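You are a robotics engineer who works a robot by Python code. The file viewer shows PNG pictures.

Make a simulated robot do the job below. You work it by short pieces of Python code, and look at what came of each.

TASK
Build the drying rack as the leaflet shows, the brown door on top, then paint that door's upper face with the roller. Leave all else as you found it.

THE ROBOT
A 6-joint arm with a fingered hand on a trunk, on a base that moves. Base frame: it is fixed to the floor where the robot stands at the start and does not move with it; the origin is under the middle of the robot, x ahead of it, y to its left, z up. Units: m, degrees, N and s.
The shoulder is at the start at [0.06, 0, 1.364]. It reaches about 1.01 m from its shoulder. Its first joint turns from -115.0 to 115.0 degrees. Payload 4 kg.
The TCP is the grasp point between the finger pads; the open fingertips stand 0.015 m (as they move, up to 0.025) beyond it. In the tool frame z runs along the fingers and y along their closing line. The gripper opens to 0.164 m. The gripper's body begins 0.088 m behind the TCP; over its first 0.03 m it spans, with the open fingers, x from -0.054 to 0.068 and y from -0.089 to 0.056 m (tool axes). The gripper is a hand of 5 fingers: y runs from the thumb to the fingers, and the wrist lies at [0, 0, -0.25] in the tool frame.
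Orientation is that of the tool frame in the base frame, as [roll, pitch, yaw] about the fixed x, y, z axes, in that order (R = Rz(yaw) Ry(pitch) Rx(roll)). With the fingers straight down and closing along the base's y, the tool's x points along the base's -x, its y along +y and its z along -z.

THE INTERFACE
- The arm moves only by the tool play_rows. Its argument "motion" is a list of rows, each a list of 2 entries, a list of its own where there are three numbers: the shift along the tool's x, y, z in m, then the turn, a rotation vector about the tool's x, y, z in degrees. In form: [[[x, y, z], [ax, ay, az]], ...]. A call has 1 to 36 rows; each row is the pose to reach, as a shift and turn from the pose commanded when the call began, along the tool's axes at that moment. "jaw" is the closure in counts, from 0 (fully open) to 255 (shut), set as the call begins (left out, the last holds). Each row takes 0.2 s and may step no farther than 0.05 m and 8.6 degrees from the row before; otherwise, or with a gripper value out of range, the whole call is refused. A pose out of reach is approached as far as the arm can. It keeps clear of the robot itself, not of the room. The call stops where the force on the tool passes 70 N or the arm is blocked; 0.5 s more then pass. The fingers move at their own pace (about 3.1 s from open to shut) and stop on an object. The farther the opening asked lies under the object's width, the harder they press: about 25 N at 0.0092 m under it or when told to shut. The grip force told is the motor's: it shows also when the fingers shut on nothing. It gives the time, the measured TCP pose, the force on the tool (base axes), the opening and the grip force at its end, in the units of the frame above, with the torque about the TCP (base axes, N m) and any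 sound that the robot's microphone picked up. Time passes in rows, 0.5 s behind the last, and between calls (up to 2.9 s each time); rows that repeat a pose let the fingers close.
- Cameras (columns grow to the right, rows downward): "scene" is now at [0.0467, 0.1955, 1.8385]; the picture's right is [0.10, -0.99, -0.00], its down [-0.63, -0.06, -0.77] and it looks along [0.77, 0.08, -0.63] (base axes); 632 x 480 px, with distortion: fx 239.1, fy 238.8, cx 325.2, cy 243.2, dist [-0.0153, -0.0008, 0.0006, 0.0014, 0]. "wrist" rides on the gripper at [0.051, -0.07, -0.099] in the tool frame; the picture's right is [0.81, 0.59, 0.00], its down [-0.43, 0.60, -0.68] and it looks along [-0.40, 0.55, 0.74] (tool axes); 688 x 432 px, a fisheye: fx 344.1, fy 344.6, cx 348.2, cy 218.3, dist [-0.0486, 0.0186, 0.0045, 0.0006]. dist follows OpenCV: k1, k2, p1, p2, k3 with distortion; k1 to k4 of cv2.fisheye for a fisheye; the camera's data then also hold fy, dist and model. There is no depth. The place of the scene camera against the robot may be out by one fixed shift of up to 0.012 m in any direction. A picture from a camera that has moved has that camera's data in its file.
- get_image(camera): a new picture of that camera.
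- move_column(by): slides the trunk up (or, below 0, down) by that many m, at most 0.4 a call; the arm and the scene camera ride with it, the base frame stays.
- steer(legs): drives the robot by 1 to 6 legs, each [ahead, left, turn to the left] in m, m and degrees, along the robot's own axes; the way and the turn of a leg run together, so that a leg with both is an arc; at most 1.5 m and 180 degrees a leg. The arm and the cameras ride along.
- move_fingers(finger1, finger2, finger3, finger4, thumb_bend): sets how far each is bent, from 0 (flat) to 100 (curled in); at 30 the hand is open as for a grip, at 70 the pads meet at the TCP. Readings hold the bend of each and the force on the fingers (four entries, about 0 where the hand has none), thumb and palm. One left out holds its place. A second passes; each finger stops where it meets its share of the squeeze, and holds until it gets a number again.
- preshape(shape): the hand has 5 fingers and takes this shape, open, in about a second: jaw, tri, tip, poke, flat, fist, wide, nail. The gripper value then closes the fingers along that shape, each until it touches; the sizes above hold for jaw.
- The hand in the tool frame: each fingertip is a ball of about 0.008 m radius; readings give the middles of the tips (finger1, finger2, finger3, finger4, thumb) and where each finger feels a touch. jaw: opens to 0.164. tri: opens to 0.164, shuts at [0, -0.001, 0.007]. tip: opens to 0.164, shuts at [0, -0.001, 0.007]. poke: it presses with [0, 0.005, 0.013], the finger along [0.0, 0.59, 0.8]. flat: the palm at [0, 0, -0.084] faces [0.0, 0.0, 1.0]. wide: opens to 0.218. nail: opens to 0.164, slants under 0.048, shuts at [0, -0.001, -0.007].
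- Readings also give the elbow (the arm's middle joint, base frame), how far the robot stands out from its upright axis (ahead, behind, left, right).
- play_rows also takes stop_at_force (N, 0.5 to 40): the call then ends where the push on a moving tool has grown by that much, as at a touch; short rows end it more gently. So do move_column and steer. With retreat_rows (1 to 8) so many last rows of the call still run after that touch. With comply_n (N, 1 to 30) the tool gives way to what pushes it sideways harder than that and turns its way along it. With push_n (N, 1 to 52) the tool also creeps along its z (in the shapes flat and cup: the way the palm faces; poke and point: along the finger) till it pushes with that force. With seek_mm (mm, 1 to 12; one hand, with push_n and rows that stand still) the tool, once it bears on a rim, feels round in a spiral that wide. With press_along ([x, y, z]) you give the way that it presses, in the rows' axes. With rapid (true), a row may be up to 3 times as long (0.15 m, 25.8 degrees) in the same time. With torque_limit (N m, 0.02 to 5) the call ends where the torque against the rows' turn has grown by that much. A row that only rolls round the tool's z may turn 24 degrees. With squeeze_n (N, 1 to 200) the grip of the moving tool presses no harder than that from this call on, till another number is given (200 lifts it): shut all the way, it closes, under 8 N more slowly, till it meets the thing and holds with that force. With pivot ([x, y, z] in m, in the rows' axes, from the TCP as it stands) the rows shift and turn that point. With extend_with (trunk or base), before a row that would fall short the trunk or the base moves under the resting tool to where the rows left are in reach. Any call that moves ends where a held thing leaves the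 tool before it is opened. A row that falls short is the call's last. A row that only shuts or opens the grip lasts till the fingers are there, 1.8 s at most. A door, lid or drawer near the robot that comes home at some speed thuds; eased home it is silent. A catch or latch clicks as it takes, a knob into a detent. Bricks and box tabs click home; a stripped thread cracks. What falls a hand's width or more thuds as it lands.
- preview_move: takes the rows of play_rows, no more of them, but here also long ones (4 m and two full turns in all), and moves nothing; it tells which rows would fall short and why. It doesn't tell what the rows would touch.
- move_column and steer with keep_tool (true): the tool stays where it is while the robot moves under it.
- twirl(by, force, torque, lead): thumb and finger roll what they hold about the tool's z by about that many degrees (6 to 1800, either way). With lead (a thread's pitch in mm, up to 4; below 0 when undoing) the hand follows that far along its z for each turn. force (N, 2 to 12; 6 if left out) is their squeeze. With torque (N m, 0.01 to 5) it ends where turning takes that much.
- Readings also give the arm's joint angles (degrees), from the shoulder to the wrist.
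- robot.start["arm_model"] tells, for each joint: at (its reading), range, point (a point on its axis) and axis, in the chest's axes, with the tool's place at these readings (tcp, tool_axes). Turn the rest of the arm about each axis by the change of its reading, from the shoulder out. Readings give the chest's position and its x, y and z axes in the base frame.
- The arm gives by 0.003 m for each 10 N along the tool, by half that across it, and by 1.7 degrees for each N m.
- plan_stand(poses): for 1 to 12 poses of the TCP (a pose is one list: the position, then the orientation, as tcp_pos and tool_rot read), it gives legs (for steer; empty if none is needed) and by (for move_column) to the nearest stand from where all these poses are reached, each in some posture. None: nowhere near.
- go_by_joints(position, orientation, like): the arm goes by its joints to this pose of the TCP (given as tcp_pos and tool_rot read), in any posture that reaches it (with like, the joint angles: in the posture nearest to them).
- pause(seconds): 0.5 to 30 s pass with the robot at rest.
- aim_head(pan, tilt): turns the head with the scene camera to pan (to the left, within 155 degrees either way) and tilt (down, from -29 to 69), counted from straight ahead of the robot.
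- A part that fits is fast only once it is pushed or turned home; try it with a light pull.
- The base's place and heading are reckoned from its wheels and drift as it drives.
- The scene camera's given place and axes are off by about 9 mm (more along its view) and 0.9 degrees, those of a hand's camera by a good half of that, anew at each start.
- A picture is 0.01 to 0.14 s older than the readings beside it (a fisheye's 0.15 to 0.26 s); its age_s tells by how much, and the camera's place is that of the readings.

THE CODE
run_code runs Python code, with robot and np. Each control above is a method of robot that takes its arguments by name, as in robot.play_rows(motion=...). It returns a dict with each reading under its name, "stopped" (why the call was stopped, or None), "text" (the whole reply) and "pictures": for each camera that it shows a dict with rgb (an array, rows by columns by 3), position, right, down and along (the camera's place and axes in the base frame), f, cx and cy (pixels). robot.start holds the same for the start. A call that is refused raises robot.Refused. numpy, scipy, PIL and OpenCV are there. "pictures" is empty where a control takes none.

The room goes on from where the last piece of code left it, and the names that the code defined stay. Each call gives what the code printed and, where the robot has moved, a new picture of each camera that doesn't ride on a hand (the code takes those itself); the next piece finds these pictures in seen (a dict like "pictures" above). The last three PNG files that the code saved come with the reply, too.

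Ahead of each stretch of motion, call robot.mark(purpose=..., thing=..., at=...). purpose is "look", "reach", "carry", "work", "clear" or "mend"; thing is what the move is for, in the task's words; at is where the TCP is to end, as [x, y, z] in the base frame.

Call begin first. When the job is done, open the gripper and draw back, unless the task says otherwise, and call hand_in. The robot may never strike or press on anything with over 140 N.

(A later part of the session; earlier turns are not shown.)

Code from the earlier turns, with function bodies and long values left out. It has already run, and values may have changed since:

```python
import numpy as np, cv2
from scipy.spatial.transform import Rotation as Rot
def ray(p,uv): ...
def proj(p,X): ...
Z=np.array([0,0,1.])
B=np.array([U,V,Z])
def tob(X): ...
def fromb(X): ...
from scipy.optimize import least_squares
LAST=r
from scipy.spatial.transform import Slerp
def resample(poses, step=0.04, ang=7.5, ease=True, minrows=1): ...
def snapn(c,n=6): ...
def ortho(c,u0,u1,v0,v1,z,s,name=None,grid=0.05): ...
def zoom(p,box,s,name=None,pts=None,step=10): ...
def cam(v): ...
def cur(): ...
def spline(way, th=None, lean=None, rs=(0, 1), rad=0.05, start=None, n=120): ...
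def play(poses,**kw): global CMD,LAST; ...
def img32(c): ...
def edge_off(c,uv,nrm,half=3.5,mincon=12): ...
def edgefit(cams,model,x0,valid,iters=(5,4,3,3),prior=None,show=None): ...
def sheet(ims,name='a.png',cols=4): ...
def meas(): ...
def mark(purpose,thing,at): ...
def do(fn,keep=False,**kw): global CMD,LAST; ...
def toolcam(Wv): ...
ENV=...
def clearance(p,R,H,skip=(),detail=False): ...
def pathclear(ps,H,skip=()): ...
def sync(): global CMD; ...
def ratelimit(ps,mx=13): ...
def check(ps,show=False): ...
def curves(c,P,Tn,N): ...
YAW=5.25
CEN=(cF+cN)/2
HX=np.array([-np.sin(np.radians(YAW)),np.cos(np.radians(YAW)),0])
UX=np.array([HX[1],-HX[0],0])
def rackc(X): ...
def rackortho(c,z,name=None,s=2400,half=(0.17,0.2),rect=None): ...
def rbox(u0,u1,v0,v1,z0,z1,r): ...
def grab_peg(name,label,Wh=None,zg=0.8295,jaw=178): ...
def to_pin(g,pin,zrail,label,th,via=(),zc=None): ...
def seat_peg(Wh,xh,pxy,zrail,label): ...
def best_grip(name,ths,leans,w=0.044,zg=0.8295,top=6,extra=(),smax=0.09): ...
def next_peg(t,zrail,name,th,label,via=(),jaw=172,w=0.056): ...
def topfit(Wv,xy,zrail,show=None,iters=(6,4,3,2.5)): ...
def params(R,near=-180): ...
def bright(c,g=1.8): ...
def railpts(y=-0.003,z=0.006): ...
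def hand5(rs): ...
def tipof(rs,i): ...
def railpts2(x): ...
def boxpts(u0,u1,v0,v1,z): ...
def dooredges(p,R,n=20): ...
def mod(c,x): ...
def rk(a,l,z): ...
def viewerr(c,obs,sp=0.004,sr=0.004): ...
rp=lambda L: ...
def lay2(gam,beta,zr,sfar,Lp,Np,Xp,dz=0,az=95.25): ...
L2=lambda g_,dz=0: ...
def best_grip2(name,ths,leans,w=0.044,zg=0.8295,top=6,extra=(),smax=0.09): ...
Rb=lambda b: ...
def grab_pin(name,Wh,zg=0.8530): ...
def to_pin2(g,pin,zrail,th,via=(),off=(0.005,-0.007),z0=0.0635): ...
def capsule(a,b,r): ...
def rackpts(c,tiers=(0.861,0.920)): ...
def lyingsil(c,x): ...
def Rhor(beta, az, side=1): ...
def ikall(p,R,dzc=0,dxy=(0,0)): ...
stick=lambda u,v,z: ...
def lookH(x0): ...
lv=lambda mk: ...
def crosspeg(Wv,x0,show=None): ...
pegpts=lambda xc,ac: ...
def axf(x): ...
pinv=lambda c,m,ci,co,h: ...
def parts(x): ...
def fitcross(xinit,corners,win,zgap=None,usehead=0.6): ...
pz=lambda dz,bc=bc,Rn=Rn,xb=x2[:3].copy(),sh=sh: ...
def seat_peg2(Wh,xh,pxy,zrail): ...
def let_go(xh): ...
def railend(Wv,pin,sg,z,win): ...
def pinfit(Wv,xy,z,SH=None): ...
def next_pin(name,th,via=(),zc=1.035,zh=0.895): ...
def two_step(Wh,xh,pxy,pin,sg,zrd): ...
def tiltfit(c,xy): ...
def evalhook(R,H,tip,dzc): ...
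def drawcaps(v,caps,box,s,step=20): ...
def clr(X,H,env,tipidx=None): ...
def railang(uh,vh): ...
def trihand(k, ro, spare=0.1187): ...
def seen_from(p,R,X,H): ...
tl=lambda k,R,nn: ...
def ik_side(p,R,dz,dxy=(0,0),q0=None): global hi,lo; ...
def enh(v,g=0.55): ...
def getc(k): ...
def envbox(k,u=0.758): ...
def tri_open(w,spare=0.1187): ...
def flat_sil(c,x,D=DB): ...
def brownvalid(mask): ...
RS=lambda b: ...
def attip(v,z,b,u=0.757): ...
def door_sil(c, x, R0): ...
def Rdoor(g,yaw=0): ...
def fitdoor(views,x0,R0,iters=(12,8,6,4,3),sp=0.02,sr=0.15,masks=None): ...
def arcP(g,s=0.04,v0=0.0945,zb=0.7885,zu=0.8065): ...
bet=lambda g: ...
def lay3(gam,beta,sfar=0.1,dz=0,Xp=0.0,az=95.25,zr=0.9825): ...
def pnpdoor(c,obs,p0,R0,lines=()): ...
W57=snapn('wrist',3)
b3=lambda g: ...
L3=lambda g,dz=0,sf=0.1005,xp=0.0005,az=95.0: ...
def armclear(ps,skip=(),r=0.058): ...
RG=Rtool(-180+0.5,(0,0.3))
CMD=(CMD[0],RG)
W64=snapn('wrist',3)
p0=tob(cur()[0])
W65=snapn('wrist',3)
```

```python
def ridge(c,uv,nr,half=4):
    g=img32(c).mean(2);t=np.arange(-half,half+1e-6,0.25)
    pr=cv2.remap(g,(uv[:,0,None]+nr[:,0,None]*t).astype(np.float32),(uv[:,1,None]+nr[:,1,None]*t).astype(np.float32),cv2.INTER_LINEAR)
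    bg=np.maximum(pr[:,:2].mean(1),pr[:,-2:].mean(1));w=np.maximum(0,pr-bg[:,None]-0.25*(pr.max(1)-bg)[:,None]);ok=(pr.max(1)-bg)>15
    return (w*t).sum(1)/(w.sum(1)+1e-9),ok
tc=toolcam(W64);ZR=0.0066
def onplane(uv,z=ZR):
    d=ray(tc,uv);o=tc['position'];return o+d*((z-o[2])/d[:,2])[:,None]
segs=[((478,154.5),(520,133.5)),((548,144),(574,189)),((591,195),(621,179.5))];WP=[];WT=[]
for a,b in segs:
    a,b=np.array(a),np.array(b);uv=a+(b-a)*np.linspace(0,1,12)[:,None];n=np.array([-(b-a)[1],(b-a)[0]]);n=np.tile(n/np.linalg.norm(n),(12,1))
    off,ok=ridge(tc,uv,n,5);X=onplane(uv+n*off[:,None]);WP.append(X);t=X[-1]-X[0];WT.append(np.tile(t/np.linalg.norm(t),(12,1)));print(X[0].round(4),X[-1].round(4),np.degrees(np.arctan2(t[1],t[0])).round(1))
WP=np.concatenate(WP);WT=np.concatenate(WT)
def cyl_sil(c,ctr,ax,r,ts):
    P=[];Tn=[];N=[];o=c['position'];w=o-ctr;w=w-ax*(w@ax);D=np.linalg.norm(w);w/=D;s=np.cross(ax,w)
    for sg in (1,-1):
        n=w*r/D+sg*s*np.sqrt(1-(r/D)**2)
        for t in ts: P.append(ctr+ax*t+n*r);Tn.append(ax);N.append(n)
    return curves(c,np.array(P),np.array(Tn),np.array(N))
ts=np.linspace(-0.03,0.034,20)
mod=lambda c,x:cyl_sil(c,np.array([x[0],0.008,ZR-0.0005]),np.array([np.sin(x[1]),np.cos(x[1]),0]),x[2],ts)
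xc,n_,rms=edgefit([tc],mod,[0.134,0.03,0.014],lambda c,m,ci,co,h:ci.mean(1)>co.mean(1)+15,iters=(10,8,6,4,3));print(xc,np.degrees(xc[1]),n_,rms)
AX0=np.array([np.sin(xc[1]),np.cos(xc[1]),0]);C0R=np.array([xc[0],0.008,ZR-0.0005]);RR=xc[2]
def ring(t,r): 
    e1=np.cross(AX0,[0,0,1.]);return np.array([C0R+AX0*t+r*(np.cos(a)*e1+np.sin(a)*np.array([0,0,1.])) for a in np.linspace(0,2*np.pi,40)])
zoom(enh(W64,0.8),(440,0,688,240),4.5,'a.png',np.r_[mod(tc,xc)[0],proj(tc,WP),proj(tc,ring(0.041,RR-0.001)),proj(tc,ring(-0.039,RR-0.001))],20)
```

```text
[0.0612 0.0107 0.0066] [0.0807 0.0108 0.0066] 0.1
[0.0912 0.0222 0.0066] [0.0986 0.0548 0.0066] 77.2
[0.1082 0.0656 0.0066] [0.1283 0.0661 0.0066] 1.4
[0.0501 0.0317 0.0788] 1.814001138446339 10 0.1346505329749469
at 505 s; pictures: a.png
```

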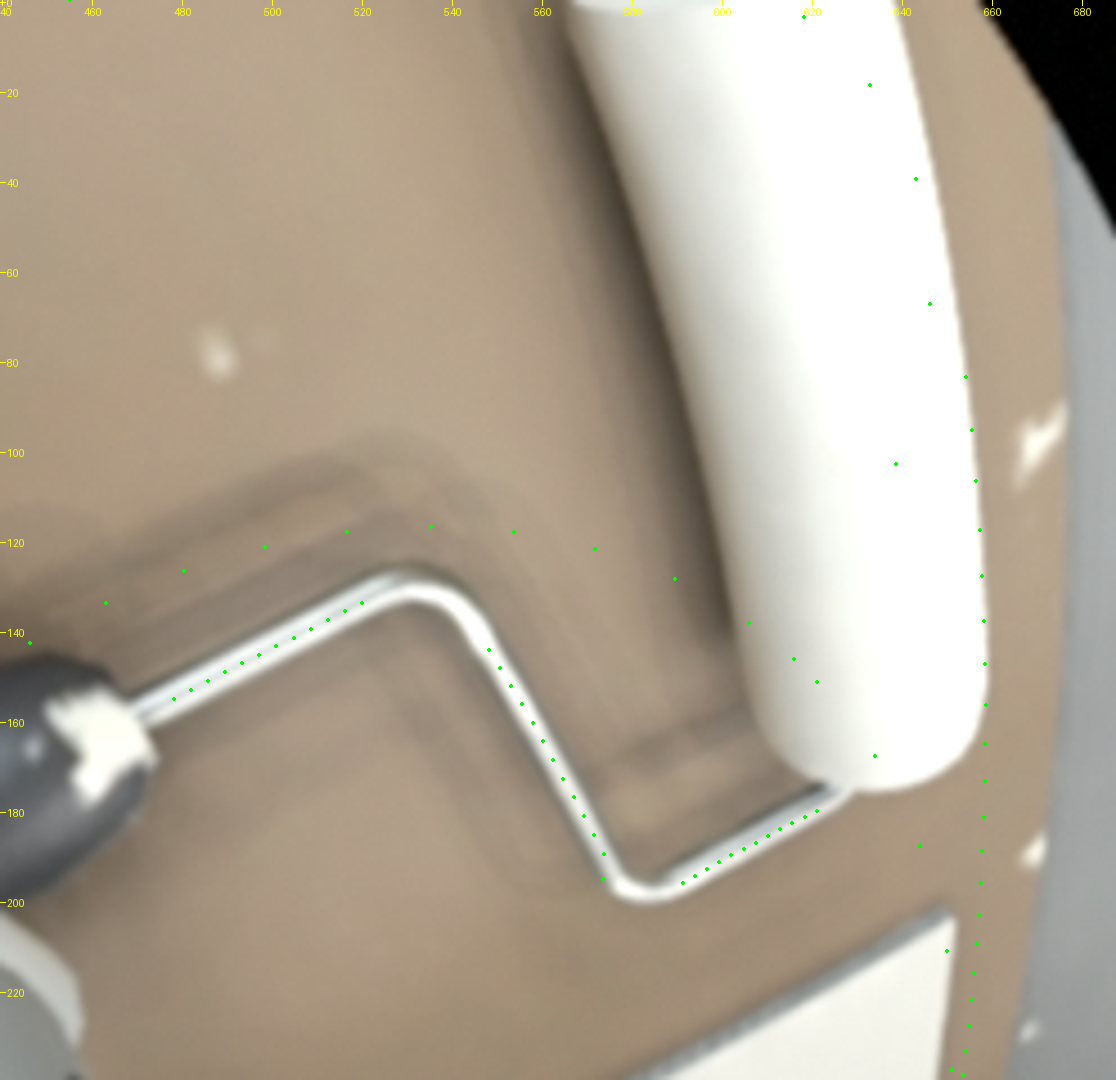

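```python
def cyl_res(c,uv,ctr,ax,r):
    d=ray(c,uv);n=np.cross(d,ax);n/=np.linalg.norm(n,axis=1)[:,None];return (np.abs(n@(ctr-c['position']))-r)
sil=[(566.5,2),(585,60),(596,100),(604.5,140),(638,0),(651.5,60),(656.5,100),(659,150)]
s=least_squares(lambda x:cyl_res(tc,sil,np.array([x[0],0.011,0.006]),np.array([np.sin(x[1]),np.cos(x[1]),0]),x[2])*1000,[0.134,0,0.014]);xc=s.x;print(xc,np.degrees(xc[1]),s.fun.round(2))
AX0=np.array([np.sin(xc[1]),np.cos(xc[1]),0]);C0R=np.array([xc[0],0.011,0.006]);RR=xc[2]
mod=lambda c,x:cyl_sil(c,C0R,AX0,RR,ts)
zoom(enh(W64,0.8),(440,0,688,240),4.5,'a.png',np.r_[mod(tc,xc)[0],proj(tc,WP),proj(tc,ring(0.045,RR-0.0005)),proj(tc,ring(-0.036,RR-0.0005))],20)
def trackroller(Wv,x0=np.zeros(6),cover=True,show=None):
    c=toolcam(Wv);x=np.array(x0,float);G0=np.array([0,0.011,0.0066])
    def tf(x,P): return (P-G0)@Rot.from_rotvec(x[3:]).as_matrix().T+G0+x[:3]
    def mods(x):
        Rm_=Rot.from_rotvec(x[3:]).as_matrix();T=WT@Rm_.T;w=curves(c,tf(x,WP),T,np.cross(T,[0,0,1.]))
        return w,cyl_sil(c,tf(x,C0R),Rm_@AX0,RR,ts)
    for half in (9,7,5,4):
        w,m=mods(x);o1,k1=ridge(c,w[0],w[1],half);o2,k2,ci,co=edge_off(c,m[0],m[1],half);k2&=cover
        t1=w[0]+w[1]*o1[:,None];t2=m[0]+m[1]*o2[:,None]
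        def f(x_):
            w_,m_=mods(x_);return np.r_[(((w_[0]-t1)*w[1]).sum(1))[k1],(((m_[0]-t2)*m[1]).sum(1))[k2]/1.5,(x_[:3]-x0[:3])/0.002,(x_[3:]-x0[3:])/0.08]
        s=least_squares(f,x,loss='cauchy',f_scale=0.7,x_scale=1e-3);x=s.x
    Rm_=Rot.from_rotvec(x[3:]).as_matrix();print('roller shift mm',(x[:3]*1000).round(1),'turn (roll,pitch,yaw)',np.degrees(x[3:]).round(1),k1.sum(),k2.sum(),'head',tf(x,C0R).round(4),'axis',(Rm_@AX0).round(3))
    if show: w,m=mods(x);zoom(Wv,(420,0,688,260),4,show,np.r_[w[0],m[0]],20)
    return x,tf(x,C0R),Rm_@AX0
trackroller(W64);xR,HC,AXR=trackroller(W65,show='b.png')
```

```text
[0.1352 0.0352 0.0143] 2.0141849293191005 [-0.45  0.24  0.15  0.05 -0.44  0.14  0.19  0.11]
roller shift mm [0.2 0.2 0.2] turn (roll,pitch,yaw) [-0.2 -0.1  0.1] 36 40 head [0.1354 0.0113 0.0064] axis [ 0.034  0.999 -0.003]
roller shift mm [0.9 0.9 2. ] turn (roll,pitch,yaw) [ 0.1 -0.2  1. ] 31 40 head [0.1361 0.0144 0.0084] axis [0.017 1.    0.002]
at 505 s; pictures: a.png, b.png
```

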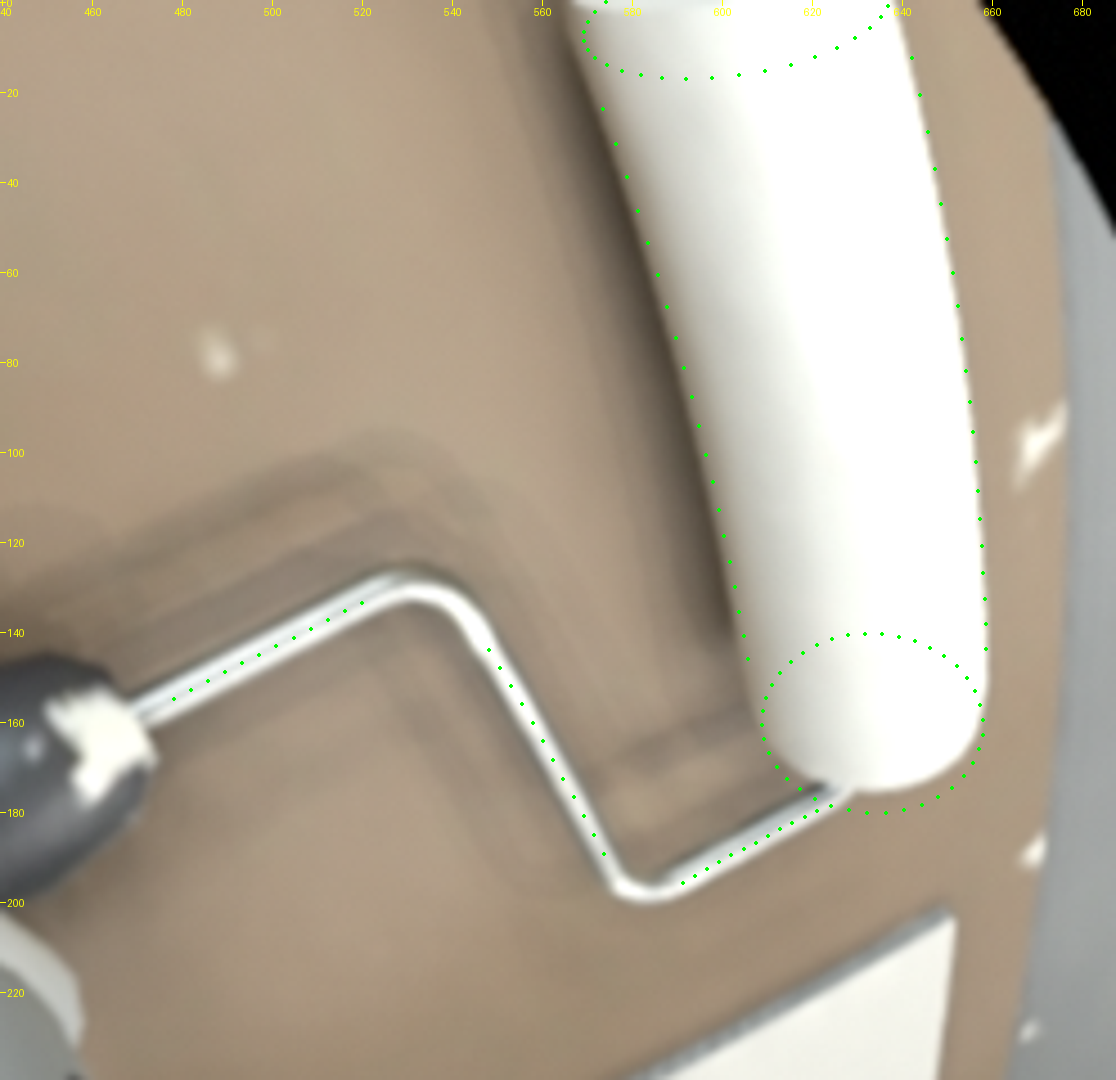

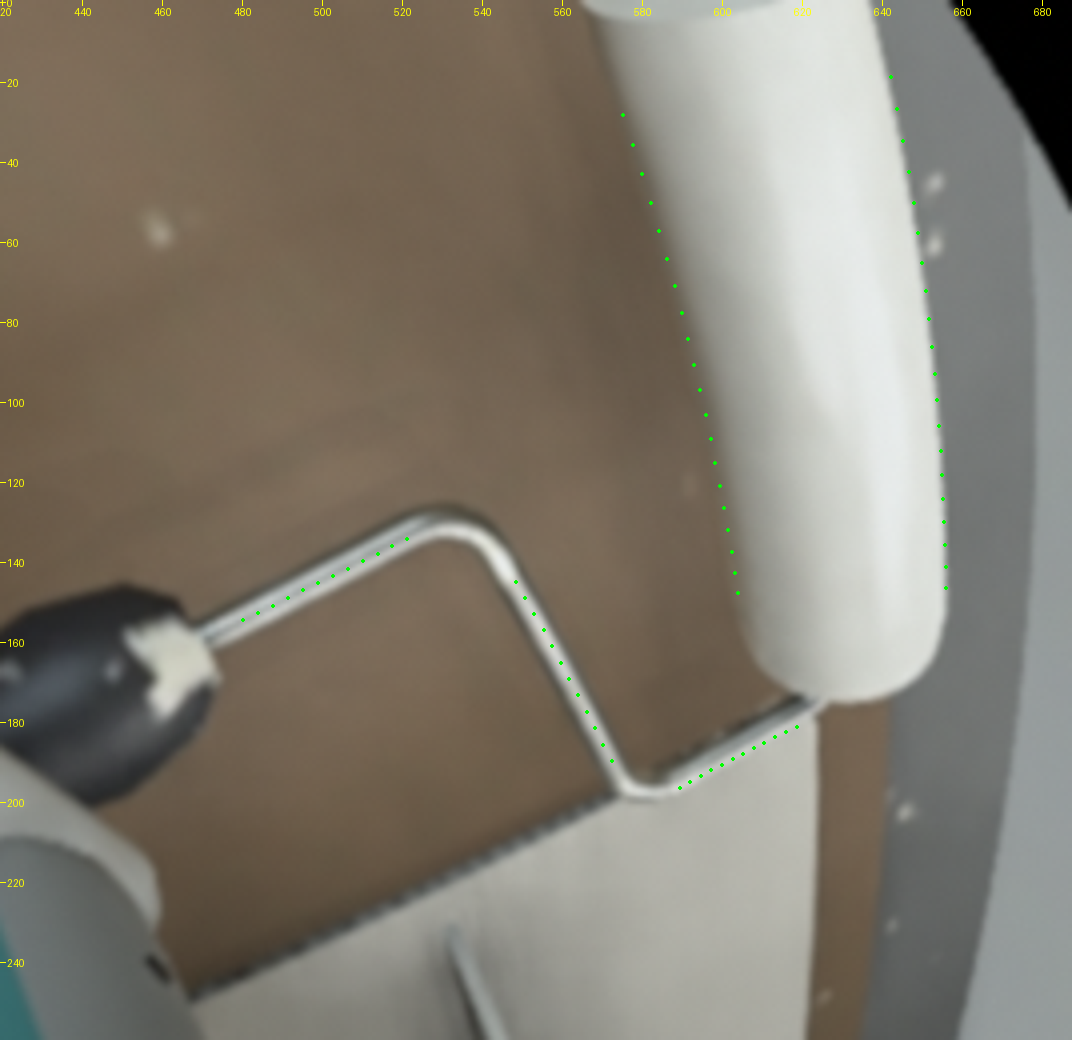

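```python
def setroller(x):
    global HC,AXR,RREL,RLP
    Rm_=Rot.from_rotvec(x[3:]).as_matrix();G0=np.array([0,0.011,0.0066]);HC=(C0R-G0)@Rm_.T+G0+x[:3];AXR=Rm_@AX0
    X=HC-(G0+x[:3]);X-=AXR*(X@AXR);X/=np.linalg.norm(X);RREL=np.array([X,AXR,np.cross(X,AXR)]).T
    P=[np.r_[HC+AXR*t,RR,10] for t in np.linspace(-0.032,0.032,7)]+[np.r_[HC+AXR*t+RREL@[a,0,b],0.002,10] for t in (-0.04,0.04) for a,b in ((0.012,0),(-0.012,0),(0,0.012),(0,-0.012))]
    P+=[np.r_[(w-G0)@Rm_.T+G0+x[:3],0.003,11] for w in WP[::3]]+[np.r_[G0+x[:3]+X*t,0.0105,12] for t in np.linspace(-0.05,0.045,7)]
    RLP=np.array(P)
setroller(xR)
def rpose(head,tau,az=90,roll=0):
    h=np.array([np.cos(np.radians(az)),np.sin(np.radians(az)),0]);t=np.radians(tau);X=h*np.cos(t)-Z*np.sin(t);Y=np.cross(h,Z)
    Rr=np.array([X,Y,np.cross(X,Y)]).T;Rr=Rot.from_rotvec(h*np.radians(roll)).as_matrix()@Rr
    R=B.T@Rr@RREL.T;return fromb(head)-R@HC,R
def headnow():
    p,R=meas();return tob(p+R@HC)
def hpath(way,tau,az,rs=(0,1),rad=0.05,n=150,start=None):
    # smooth path of the roller head
    p0,R0=start or cur();R1=rpose(way[-1],tau,az)[1];d=spline(way,rad=rad,n=n,start=(p0+R0@HC,R0));sl=Slerp([0,1],Rot.from_matrix([R0,R1]));out=[]
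    for t,(h,_) in zip(np.linspace(0,1,n),d):
        k=np.clip((t-rs[0])/(rs[1]-rs[0]),0,1);k=0.5*k+0.5*k*k*(3-2*k);R=sl(k).as_matrix();out.append((h-R@HC,R))
    return out
# hollow tray for the clearance model
_to=rbox(0.952,1.120,-0.311,-0.088,0.786,0.86,0.025);_ti=rbox(0.957,1.115,-0.306,-0.097,0.789,1.2,0.022)
ENV['tray']=lambda X:np.maximum(_to(X),-_ti(X));ENV.pop('roller',None)
HGR=hand5([0.009,0.031,0.031,0.009,0.008]);ALL=np.r_[HGR,RLP]
h0=tob(cur()[0]+cur()[1]@HC);print(h0)
d=hpath([h0+[0,0.01,0.21],(0.90,0.36,1.075),(0.98,0.02,1.03),(1.034,-0.16,0.97),(1.034,-0.165,0.885)],45,90,rs=(0.15,0.85),rad=0.1,n=250)
ps=ratelimit(resample(d,step=0.045,ang=8));e=check(ps);pathclear(ps,ALL,('bench',));armclear(ps)
print([round(clearance(p,R,ALL,('bench',)),3) for p,R in ps])
for v in (-0.135,-0.165,-0.205):
    p,R=rpose((1.034,v,0.804),45);print(v,ik_side(p,R,0),clearance(p,R,ALL[(ALL[:,4]!=10)],(),True)[:2])
```

```text
[0.8982 0.6993 0.8352]
rows 26 ik err 0.0 q min [-43.  29.   0.  42. -53.  59.  15.] max [12. 76.  0. 86.  0. 76. 42.] max step 7.0
clearance 25 [('tray', 0.0306, 11), ('spout', 0.0732, 10), ('trayhandle', 0.0788, 10), ('sill', 0.0937, 8)]
forearm clearance (0.0899, 't3FL', 0)
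[np.float64(0.05), np.float64(0.052), np.float64(0.056), np.float64(0.061), np.float64(0.064), np.float64(0.063), np.float64(0.063), np.float64(0.069), np.float64(0.071), np.float64(0.063), np.float64(0.059), np.float64(0.06), np.float64(0.058), np.float64(0.053), np.float64(0.047), np.float64(0.051), np.float64(0.068), np.float64(0.093), np.float64(0.127), np.float64(0.116), np.float64(0.108), np.float64(0.115), np.float64(0.094), np.float64(0.059), np.float64(0.031), np.float64(0.031)]
-0.135 [17, 70, 55, -56, 54, 17] [('tray', 0.0206, 11), ('bench', 0.0236, 11)]
-0.165 [20, 72, 51, -55, 54, 14] [('tray', 0.0206, 11), ('bench', 0.0236, 11)]
-0.205 [23, 76, 43, -53, 54, 8] [('tray', 0.0156, 12), ('bench', 0.0236, 11)]
at 505 s; pictures: none, as the robot has not moved
```

```python
mark('carry','roller',tob(ps[-1][0]))
play(ps)
print(LAST.get('touch'),LAST['fingertips'],headnow())
W66=snapn('wrist',3);P36=snapn('scene',6)
xR,_,_=trackroller(W66,xR)
zoom(W66,(0,0,688,432),2,'a.png',step=40)
zoom(P36,(350,170,470,260),10,'b.png')
```

```text
t 511.4 stopped None tcp [ 1.018  -0.2547  0.9884] th,lean [-181.    -0.   -44.9] F [-0.3  0.1 -1.3] T [-0.04  0.01 -0.01] w 0.0109 gf 25.0 ff [0.0, 24.7, 23.8, 0.0, 62.1, 0.0] q [11.7, 57.6, 0.0, 65.0, -53.2, 59.6, 18.4]
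  > touch: [-, [0.0159, 0.0221, 0.0058], [-0.016, 0.0229, 0.0053], -, [0.0004, -0.0022, 0.0059]]
  meas-cmd mm [0.7 0.3 1.3] deg [ 0.17  0.05 -0.14]
[None, [0.0159, 0.0221, 0.0058], [-0.016, 0.0229, 0.0053], None, [0.0004, -0.0022, 0.0059]] [[0.0084, -0.0029, 0.0081], [0.0163, 0.026, 0.0053], [-0.0146, 0.0264, 0.0057], [-0.0085, -0.0034, 0.0083], [0.0, -0.0026, 0.003]] [ 1.0349 -0.1645  0.8866]
roller shift mm [1.1 1.6 0.6] turn (roll,pitch,yaw) [ 0.8 -1.3  1.2] 22 20 head [0.1362 0.0154 0.0098] axis [0.014 1.    0.014]
at 511 s; pictures: scene, a.png, b.png
```

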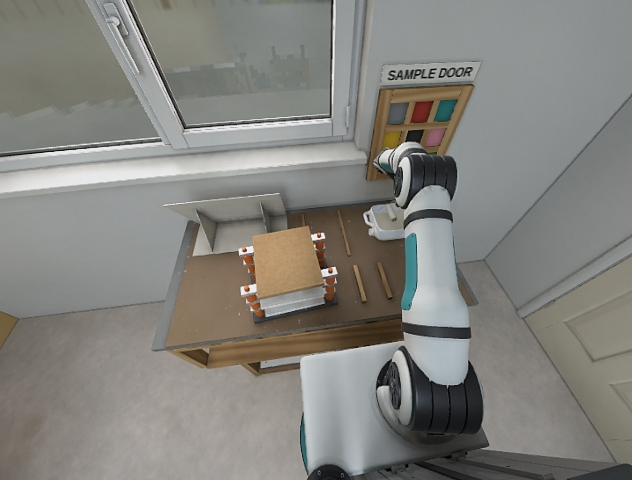

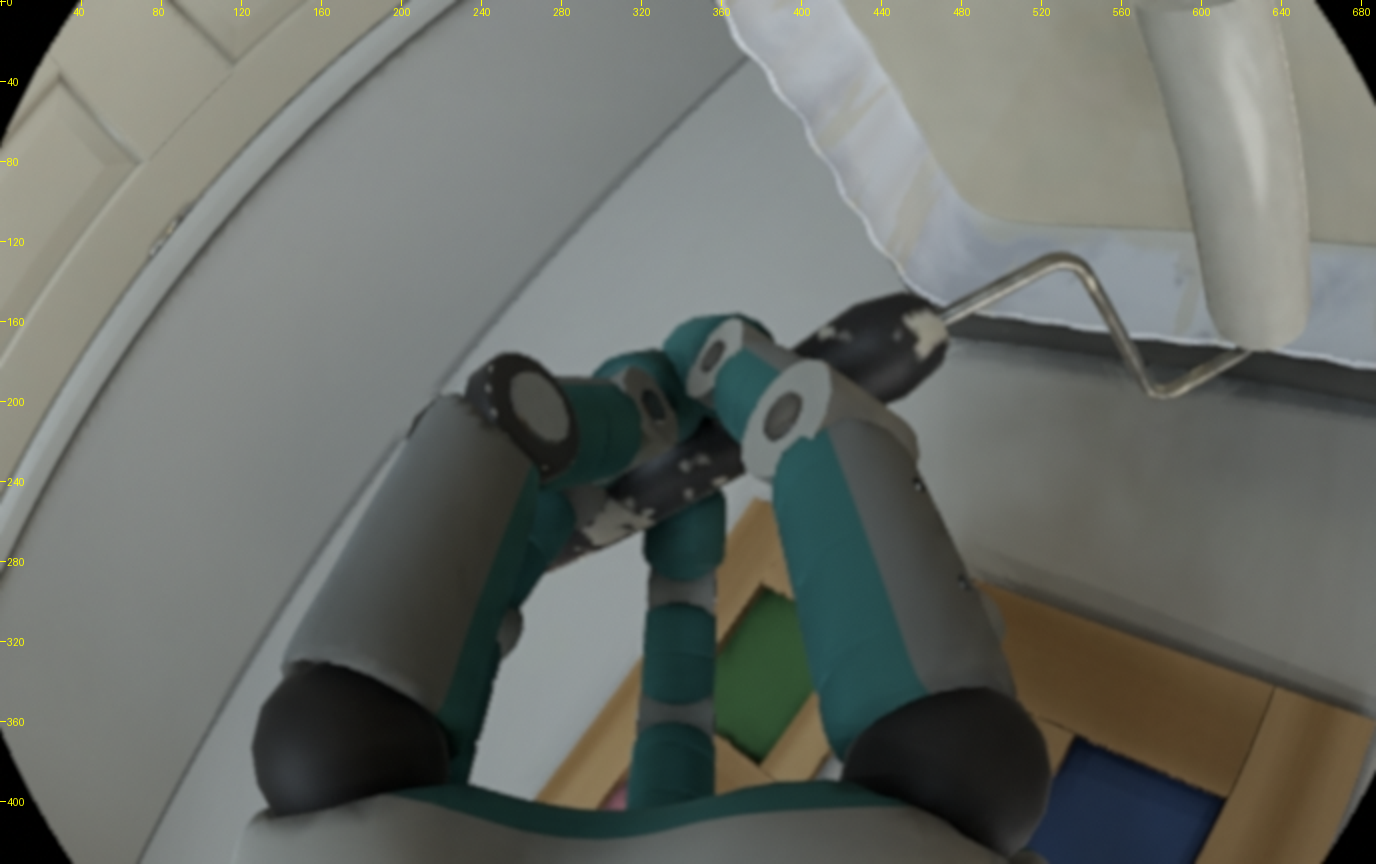

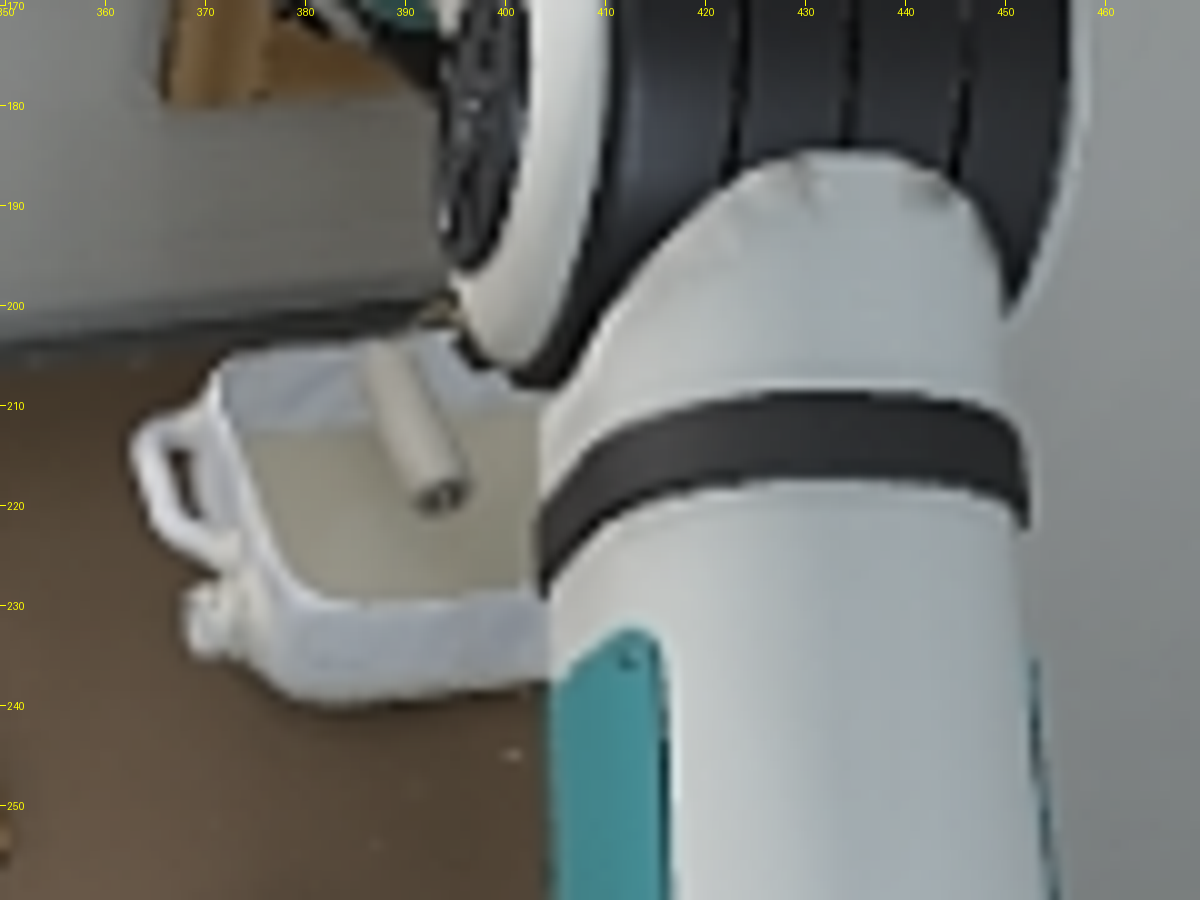

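```python
c=cam(W66);o=tob(c['position']);print(o)
for nm,uv,ax,val in (('paint far',(540,113),0,1.117),('paint far',(670,122),0,1.117),('rim far',(520,160),0,1.118),('rim far',(680,180),0,1.118),('paint right',(445,50),1,-0.308),('rim right',(395,50),1,-0.309)):
    d=tob(ray(c,[uv])[0]);print(nm,(o+d*(val-o[ax])/d[ax]).round(4))
c=cam(P36);o=tob(c['position'])
for nm,uv in (('paint far',(380,212.3)),('rim far',(380,204.5))):
    d=tob(ray(c,[uv])[0]);print(nm,(o+d*(1.117-o[0])/d[0]).round(4))
c=cam(W57);o=tob(c['position'])
for nm,uv in (('paint right',(605,350)),('rim right',(608,371))):
    d=tob(ray(c,[uv])[0]);print(nm,(o+d*(-0.308-o[1])/d[1]).round(4))
```

```text
[ 0.9459 -0.1396  1.0169]
paint far [ 1.117  -0.2566  0.8008]
paint far [ 1.117  -0.1439  0.8023]
rim far [ 1.118  -0.2569  0.856 ]
rim far [ 1.118  -0.1347  0.8551]
paint right [ 1.0397 -0.308   0.8148]
rim right [ 1.0103 -0.309   0.86  ]
paint far [ 1.117  -0.1522  0.8034]
rim far [ 1.117  -0.1427  0.8564]
paint right [ 1.0328 -0.308   0.8009]
rim right [ 1.0192 -0.308   0.8618]
at 511 s; pictures: none, as the robot has not moved
```

```python
setroller(xR)
mark('work','roller',tob(rpose((1.034,-0.14,0.803),45)[0]))
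ps=resample(hpath([(1.033,-0.148,0.85),(1.033,-0.142,0.822)],45,90),step=0.025);assert check(ps)<1;pathclear(ps,np.r_[HGR,RLP],('bench',))
play(ps)
ps=[rpose((1.033,-0.142,z),45) for z in (0.817,0.812,0.808,0.805,0.8025,0.800,0.7975,0.795)]
play(ps,stop_at_force=1.8)
print(headnow(),LAST.get('touch'))
W67=snapn('wrist',3);P37=snapn('scene',6)
zoom(W67,(344,0,688,300),3,'a.png',step=40)
zoom(P37,(350,180,430,250),12,'b.png')
```

```text
rows 5 ik err 0.0 q min [ 10.  58.   0.  65. -55.  56.  19.] max [ 12.  63.   0.  66. -53.  60.  24.] max step 2.0
clearance 4 [('tray', 0.0187, 10), ('trayhandle', 0.0328, 10), ('spout', 0.0377, 10), ('sill', 0.086, 8)]
t 512.9 stopped None tcp [ 1.0143 -0.2332  0.9252] th,lean [-180.4    1.   -44. ] F [ 0.9  0.9 -0.3] T [-0.03 -0.01  0.  ] w 0.0107 gf 25.4 ff [0.0, 24.0, 23.2, 0.0, 61.5, 0.1] q [10.2, 62.0, 0.0, 66.4, -55.0, 56.1, 24.2]
  > touch: [-, [0.016, 0.0218, 0.0059], [-0.016, 0.0216, 0.0063], -, [-0.0001, -0.0021, 0.0064]]
  meas-cmd mm [-1.3  0.1  1.9] deg [-0.08 -0.01  0.05]
t 515.0 stopped stopped in row 8: the force on the tool changed by as much as was asked; the commanded pose now lies on the row's line, as far along as the tool got tcp [ 1.0145 -0.233   0.9021] th,lean [-180.5    0.9  -43.7] F [-0.2  0.1  1.9] T [ 0.09 -0.01 -0.04] w 0.0114 gf 25.4 ff [0.1, 24.4, 23.9, 0.0, 62.3, 0.0] q [10.3, 64.5, 0.0, 65.1, -55.4, 55.2, 25.1]
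  > touch: [-, [0.0163, 0.0217, 0.0063], [-0.0163, 0.0219, 0.0064], -, [-0.0003, -0.002, 0.0063]]
  > stopped in row 8: the force on the tool changed by as much as was asked; the commanded pose now lies on the row's line, as far along as the tool got
[ 1.0321 -0.1413  0.8012] [None, [0.0163, 0.0217, 0.0063], [-0.0163, 0.0219, 0.0064], None, [-0.0003, -0.002, 0.0063]]
at 515 s; pictures: scene, a.png, b.png
```

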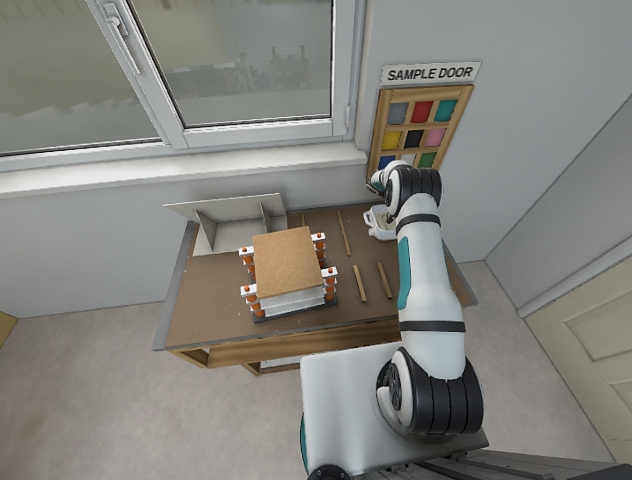

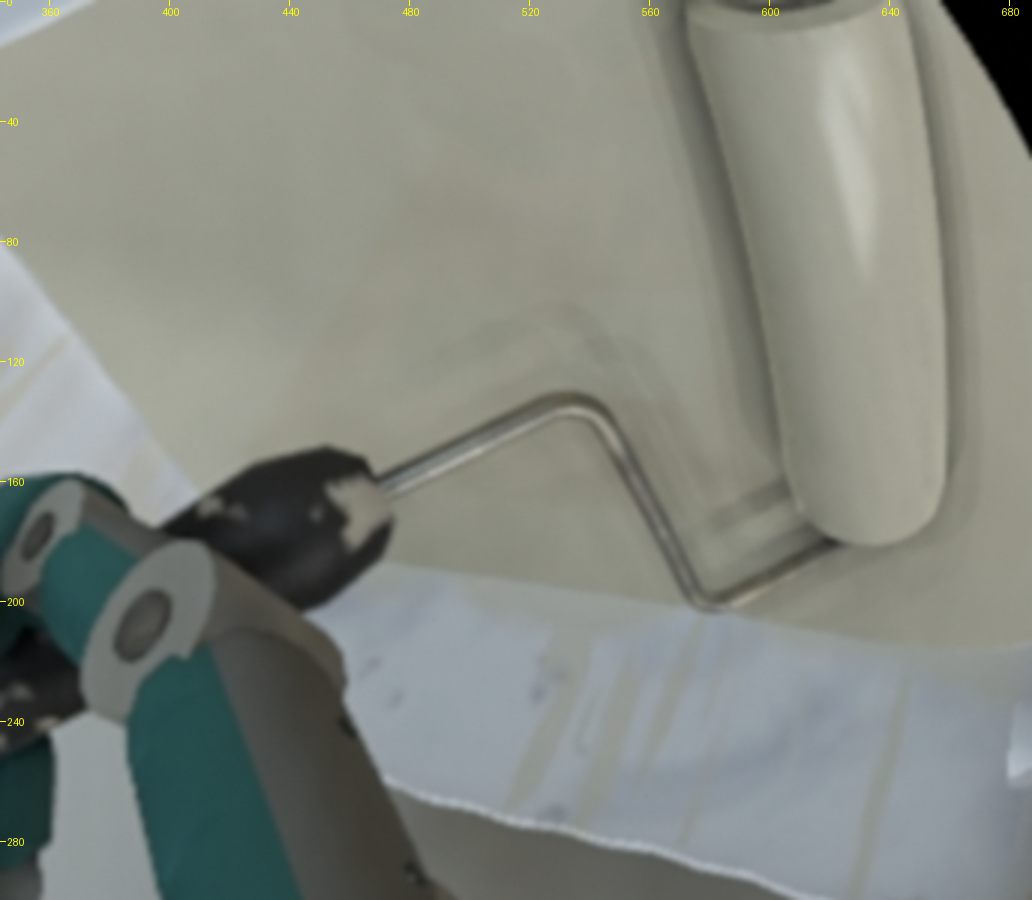

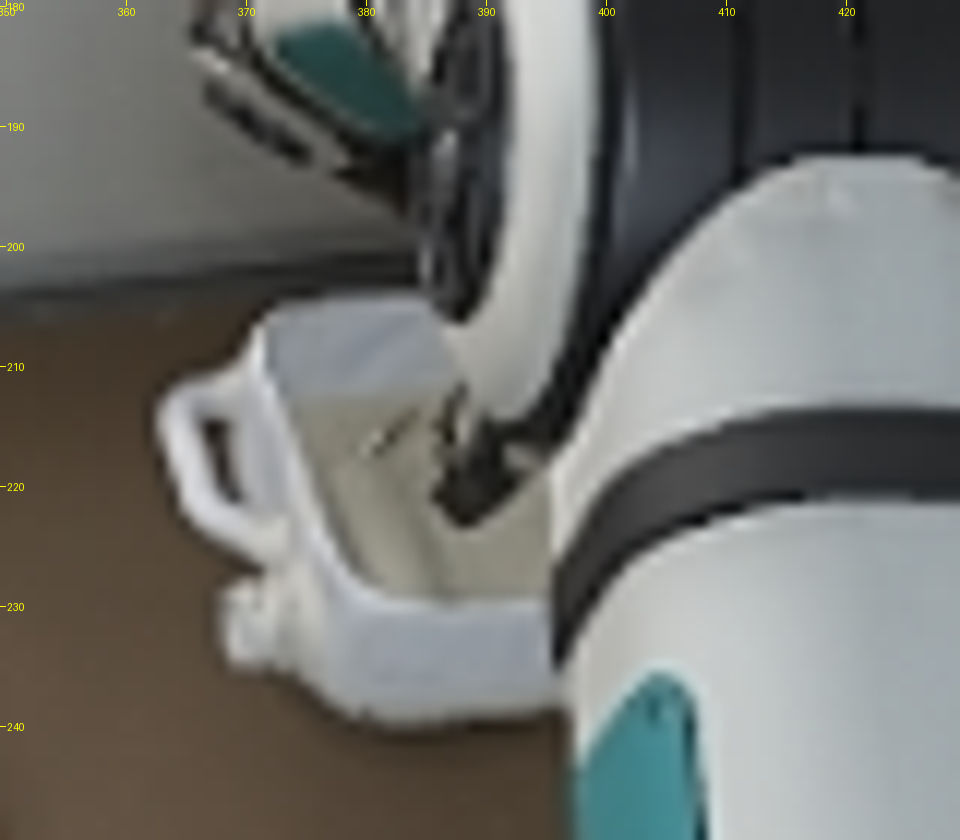

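```python
sync();R45=rpose((1.03,-0.14,0.8),45)[1];CMD=(CMD[0],R45);h0=tob(CMD[0]+CMD[1]@HC);print(h0)
ZDIP=h0[2]+0.002
ps=[rpose((h0[0],v,ZDIP),45) for v in (-0.148,-0.164,-0.182,-0.197,-0.203,-0.197,-0.182,-0.164,-0.150)]+[rpose((h0[0],v,z),45) for v,z in ((-0.146,ZDIP+0.008),(-0.147,0.83),(-0.148,0.85),(-0.148,0.862))]
assert check(ps)<1;pathclear(ps,np.r_[HGR,RLP[RLP[:,4]!=10]],('bench',))
play(ps)
print(headnow(),LAST.get('touch'))
W68=snapn('wrist',2);P38=snapn('scene',4)
xR,_,_=trackroller(W68,xR)
zoom(W68,(344,0,688,300),3,'a.png',step=40)
zoom(P38,(350,180,430,250),12,'b.png')
```

```text
sync [ 0.4 -0.6 -0.3]
[ 1.0324 -0.1423  0.8005]
rows 13 ik err 0.0 q min [ 10.  59.   0.  60. -56.  54.  20.] max [ 15.  67.   0.  67. -53.  57.  25.] max step 2.0
clearance 4 [('tray', 0.0176, 12), ('sill', 0.0986, 8), ('trayhandle', 0.1127, 11), ('spout', 0.1215, 6)]
t 518.0 stopped None tcp [ 1.0156 -0.238   0.9634] th,lean [-180.5    0.8  -44. ] F [-0.8  0.2 -0.7] T [ 0.   -0.01  0.05] w 0.0113 gf 25.3 ff [0.0, 24.8, 23.7, 0.0, 63.2, 0.0] q [10.7, 58.1, 0.0, 67.4, -53.5, 57.4, 21.0]
  > touch: [-, [0.0163, 0.0219, 0.006], [-0.0171, 0.0223, 0.0057], -, [0.0002, -0.0006, 0.0064]]
  meas-cmd mm [0.7 1.3 0.1] deg [-0.08  0.06 -0.02]
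[ 1.033  -0.1469  0.862 ] [None, [0.0163, 0.0219, 0.006], [-0.0171, 0.0223, 0.0057], None, [0.0002, -0.0006, 0.0064]]
roller shift mm [1.1 1.3 0.8] turn (roll,pitch,yaw) [ 0.9 -1.   2. ] 5 8 head [0.1362 0.017  0.0091] axis [-0.     1.     0.016]
at 518 s; pictures: scene, a.png, b.png
```

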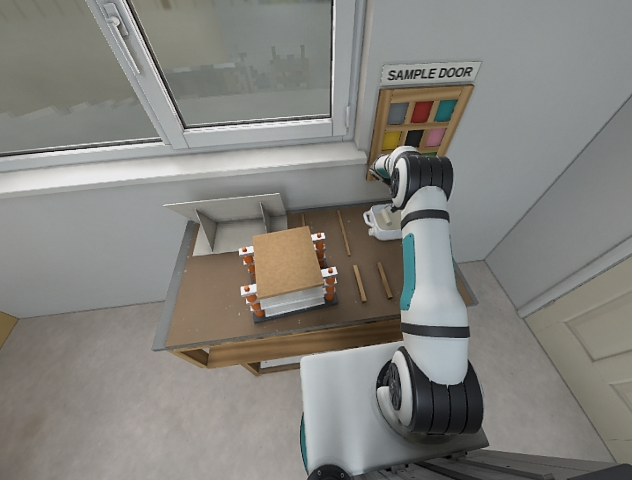

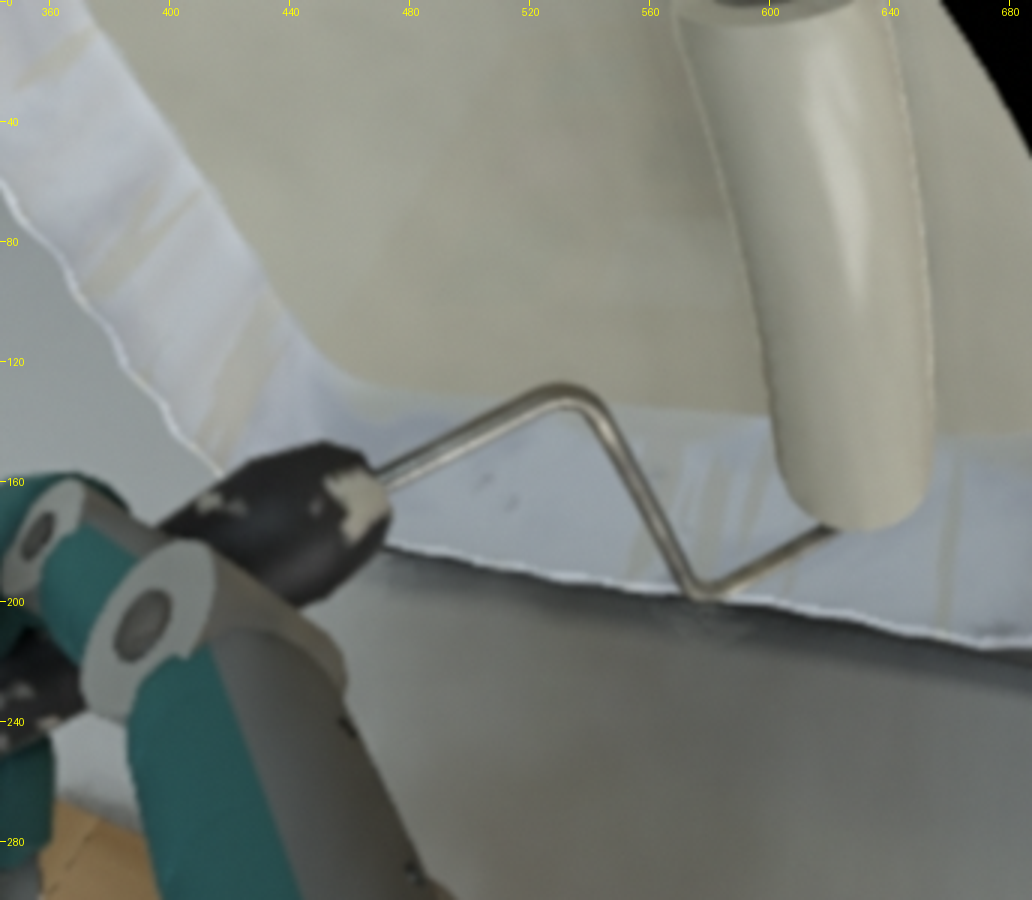

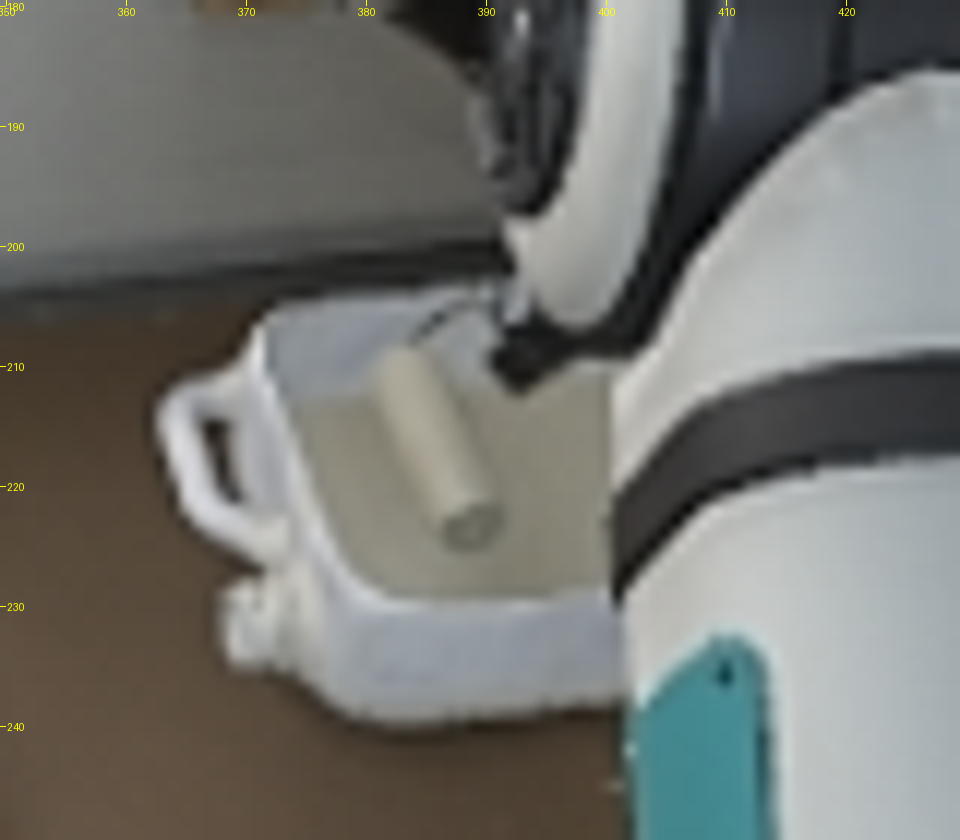

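```python
xR=np.array([0.0011,0.0015,0.0007,*np.radians([0.8,-1.2,1.3])]);setroller(xR);ALL=np.r_[HGR,RLP]
AZP=90+YAW
def dpt(a,l,z): return np.r_[CEN,z]+(a+0.001)*UX+l*HX
for tau in (35,42):
    print(tau,[ik_side(*rpose(dpt(a,l,1.012),tau,AZP),0) for a in (0.086,-0.086) for l in (-0.1,0.1)])
TAU=38
hv=dpt(0.086,-0.09,1.028)
d=hpath([(1.028,-0.145,0.95),(0.95,0.03,1.065),hv+[0.004,-0.015,0.03],hv],TAU,AZP,rs=(0.1,0.9),rad=0.07,n=200)
ps=ratelimit(resample(d,step=0.04,ang=8));e=check(ps);cl=pathclear(ps[:-1],ALL,('bench',));armclear(ps)
print([round(clearance(p,R,ALL,('bench',)),3) for p,R in ps])
```

```text
35 [[-9, 20, 107, -40, 61, 26], [-30, 27, 97, -32, 74, 39], [-10, -4, 138, -42, 57, 32], [-40, 6, 126, -30, 71, 50]]
42 [[-13, 21, 106, -46, 66, 32], [-33, 29, 93, -37, 80, 42], [-16, -3, 137, -46, 63, 39], [-44, 9, 122, -32, 78, 54]]
rows 14 ik err 0.0 q min [-22.  22.   0.  67. -53.  58.  16.] max [ 11.  59.   0.  99. -37.  73.  34.] max step 5.0
clearance 0 [('tray', 0.0281, 10), ('spout', 0.0576, 10), ('trayhandle', 0.0647, 10), ('sill', 0.0993, 8)]
forearm clearance (0.0955, 'sill', 0)
[np.float64(0.028), np.float64(0.048), np.float64(0.083), np.float64(0.109), np.float64(0.119), np.float64(0.127), np.float64(0.141), np.float64(0.133), np.float64(0.105), np.float64(0.078), np.float64(0.056), np.float64(0.047), np.float64(0.03), np.float64(0.018)]
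at 518 s; pictures: none, as the robot has not moved
```

```python
do(robot.pause,keep=True,seconds=1.5)
mark('carry','roller',tob(ps[-1][0]))
play(ps)
W69=snapn('wrist',2);P39=snapn('scene',4)
pd,Rd=fitdoor([W69],np.r_[fromb(np.r_[CEN,0.998]),0,0,0],Rdoor(0,5.25),iters=(12,8,6,4,3,3),sp=0.005,sr=0.01);print(rackc(pd),rackc(fromb(headnow())))
x_,_,_=trackroller(W69,xR)
c=cam(W69);uv=door_sil(c,np.r_[pd,0,0,0],Rd)[0];ok=(uv[:,0]>0)&(uv[:,0]<688)&(uv[:,1]>0)&(uv[:,1]<432)
zoom(W69,(0,0,688,432),2,'a.png',uv[ok],step=40)
zoom(P39,(220,170,440,320),5.5,'b.png',step=20)
```

```text
t 519.5 stopped None tcp [ 1.0157 -0.2382  0.9631] th,lean [-180.5    0.7  -44. ] F [-0.1  0.7 -0.6] T [-0.04 -0.01  0.01] w 0.0113 gf 25.1 ff [0.0, 24.7, 23.7, 0.1, 63.1, 0.0] q [10.7, 58.2, 0.0, 67.3, -53.6, 57.5, 21.0]
  > mean force: [0.04, -0.01, -0.72]
  > touch: [-, [0.0164, 0.0224, 0.0058], [-0.0155, 0.0222, 0.0061], -, [0.0001, -0.0016, 0.0062]]
t 522.8 stopped None tcp [0.8654 0.1169 1.1173] th,lean [-175.1    4.5  -37.1] F [ 0.  -0.1 -0.7] T [0.01 0.01 0.  ] w 0.0113 gf 25.0 ff [0.0, 24.5, 23.5, 0.1, 63.5, 0.0] q [-22.4, 23.3, 0.0, 99.5, -37.7, 72.7, 33.9]
  > touch: [-, [0.0163, 0.0217, 0.006], [-0.0165, 0.0212, 0.0066], -, [0.0004, -0.0011, 0.0059]]
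  meas-cmd mm [-1.1  1.1 -0.1] deg [-0.22 -0.21  0.12]
door centre [0.7812 0.3019 0.9991] gam 0.0 yaw 5.26 roll 0.03 4 0.08
[0.0017 0.0001 0.9991] [ 0.0861 -0.0891  1.0275]
roller shift mm [-0.2  1.8  0.1] turn (roll,pitch,yaw) [ 1.8 -0.7  0.9] 36 37 head [0.135  0.0149 0.0078] axis [0.02  0.999 0.032]
at 523 s; pictures: scene, a.png, b.png
```

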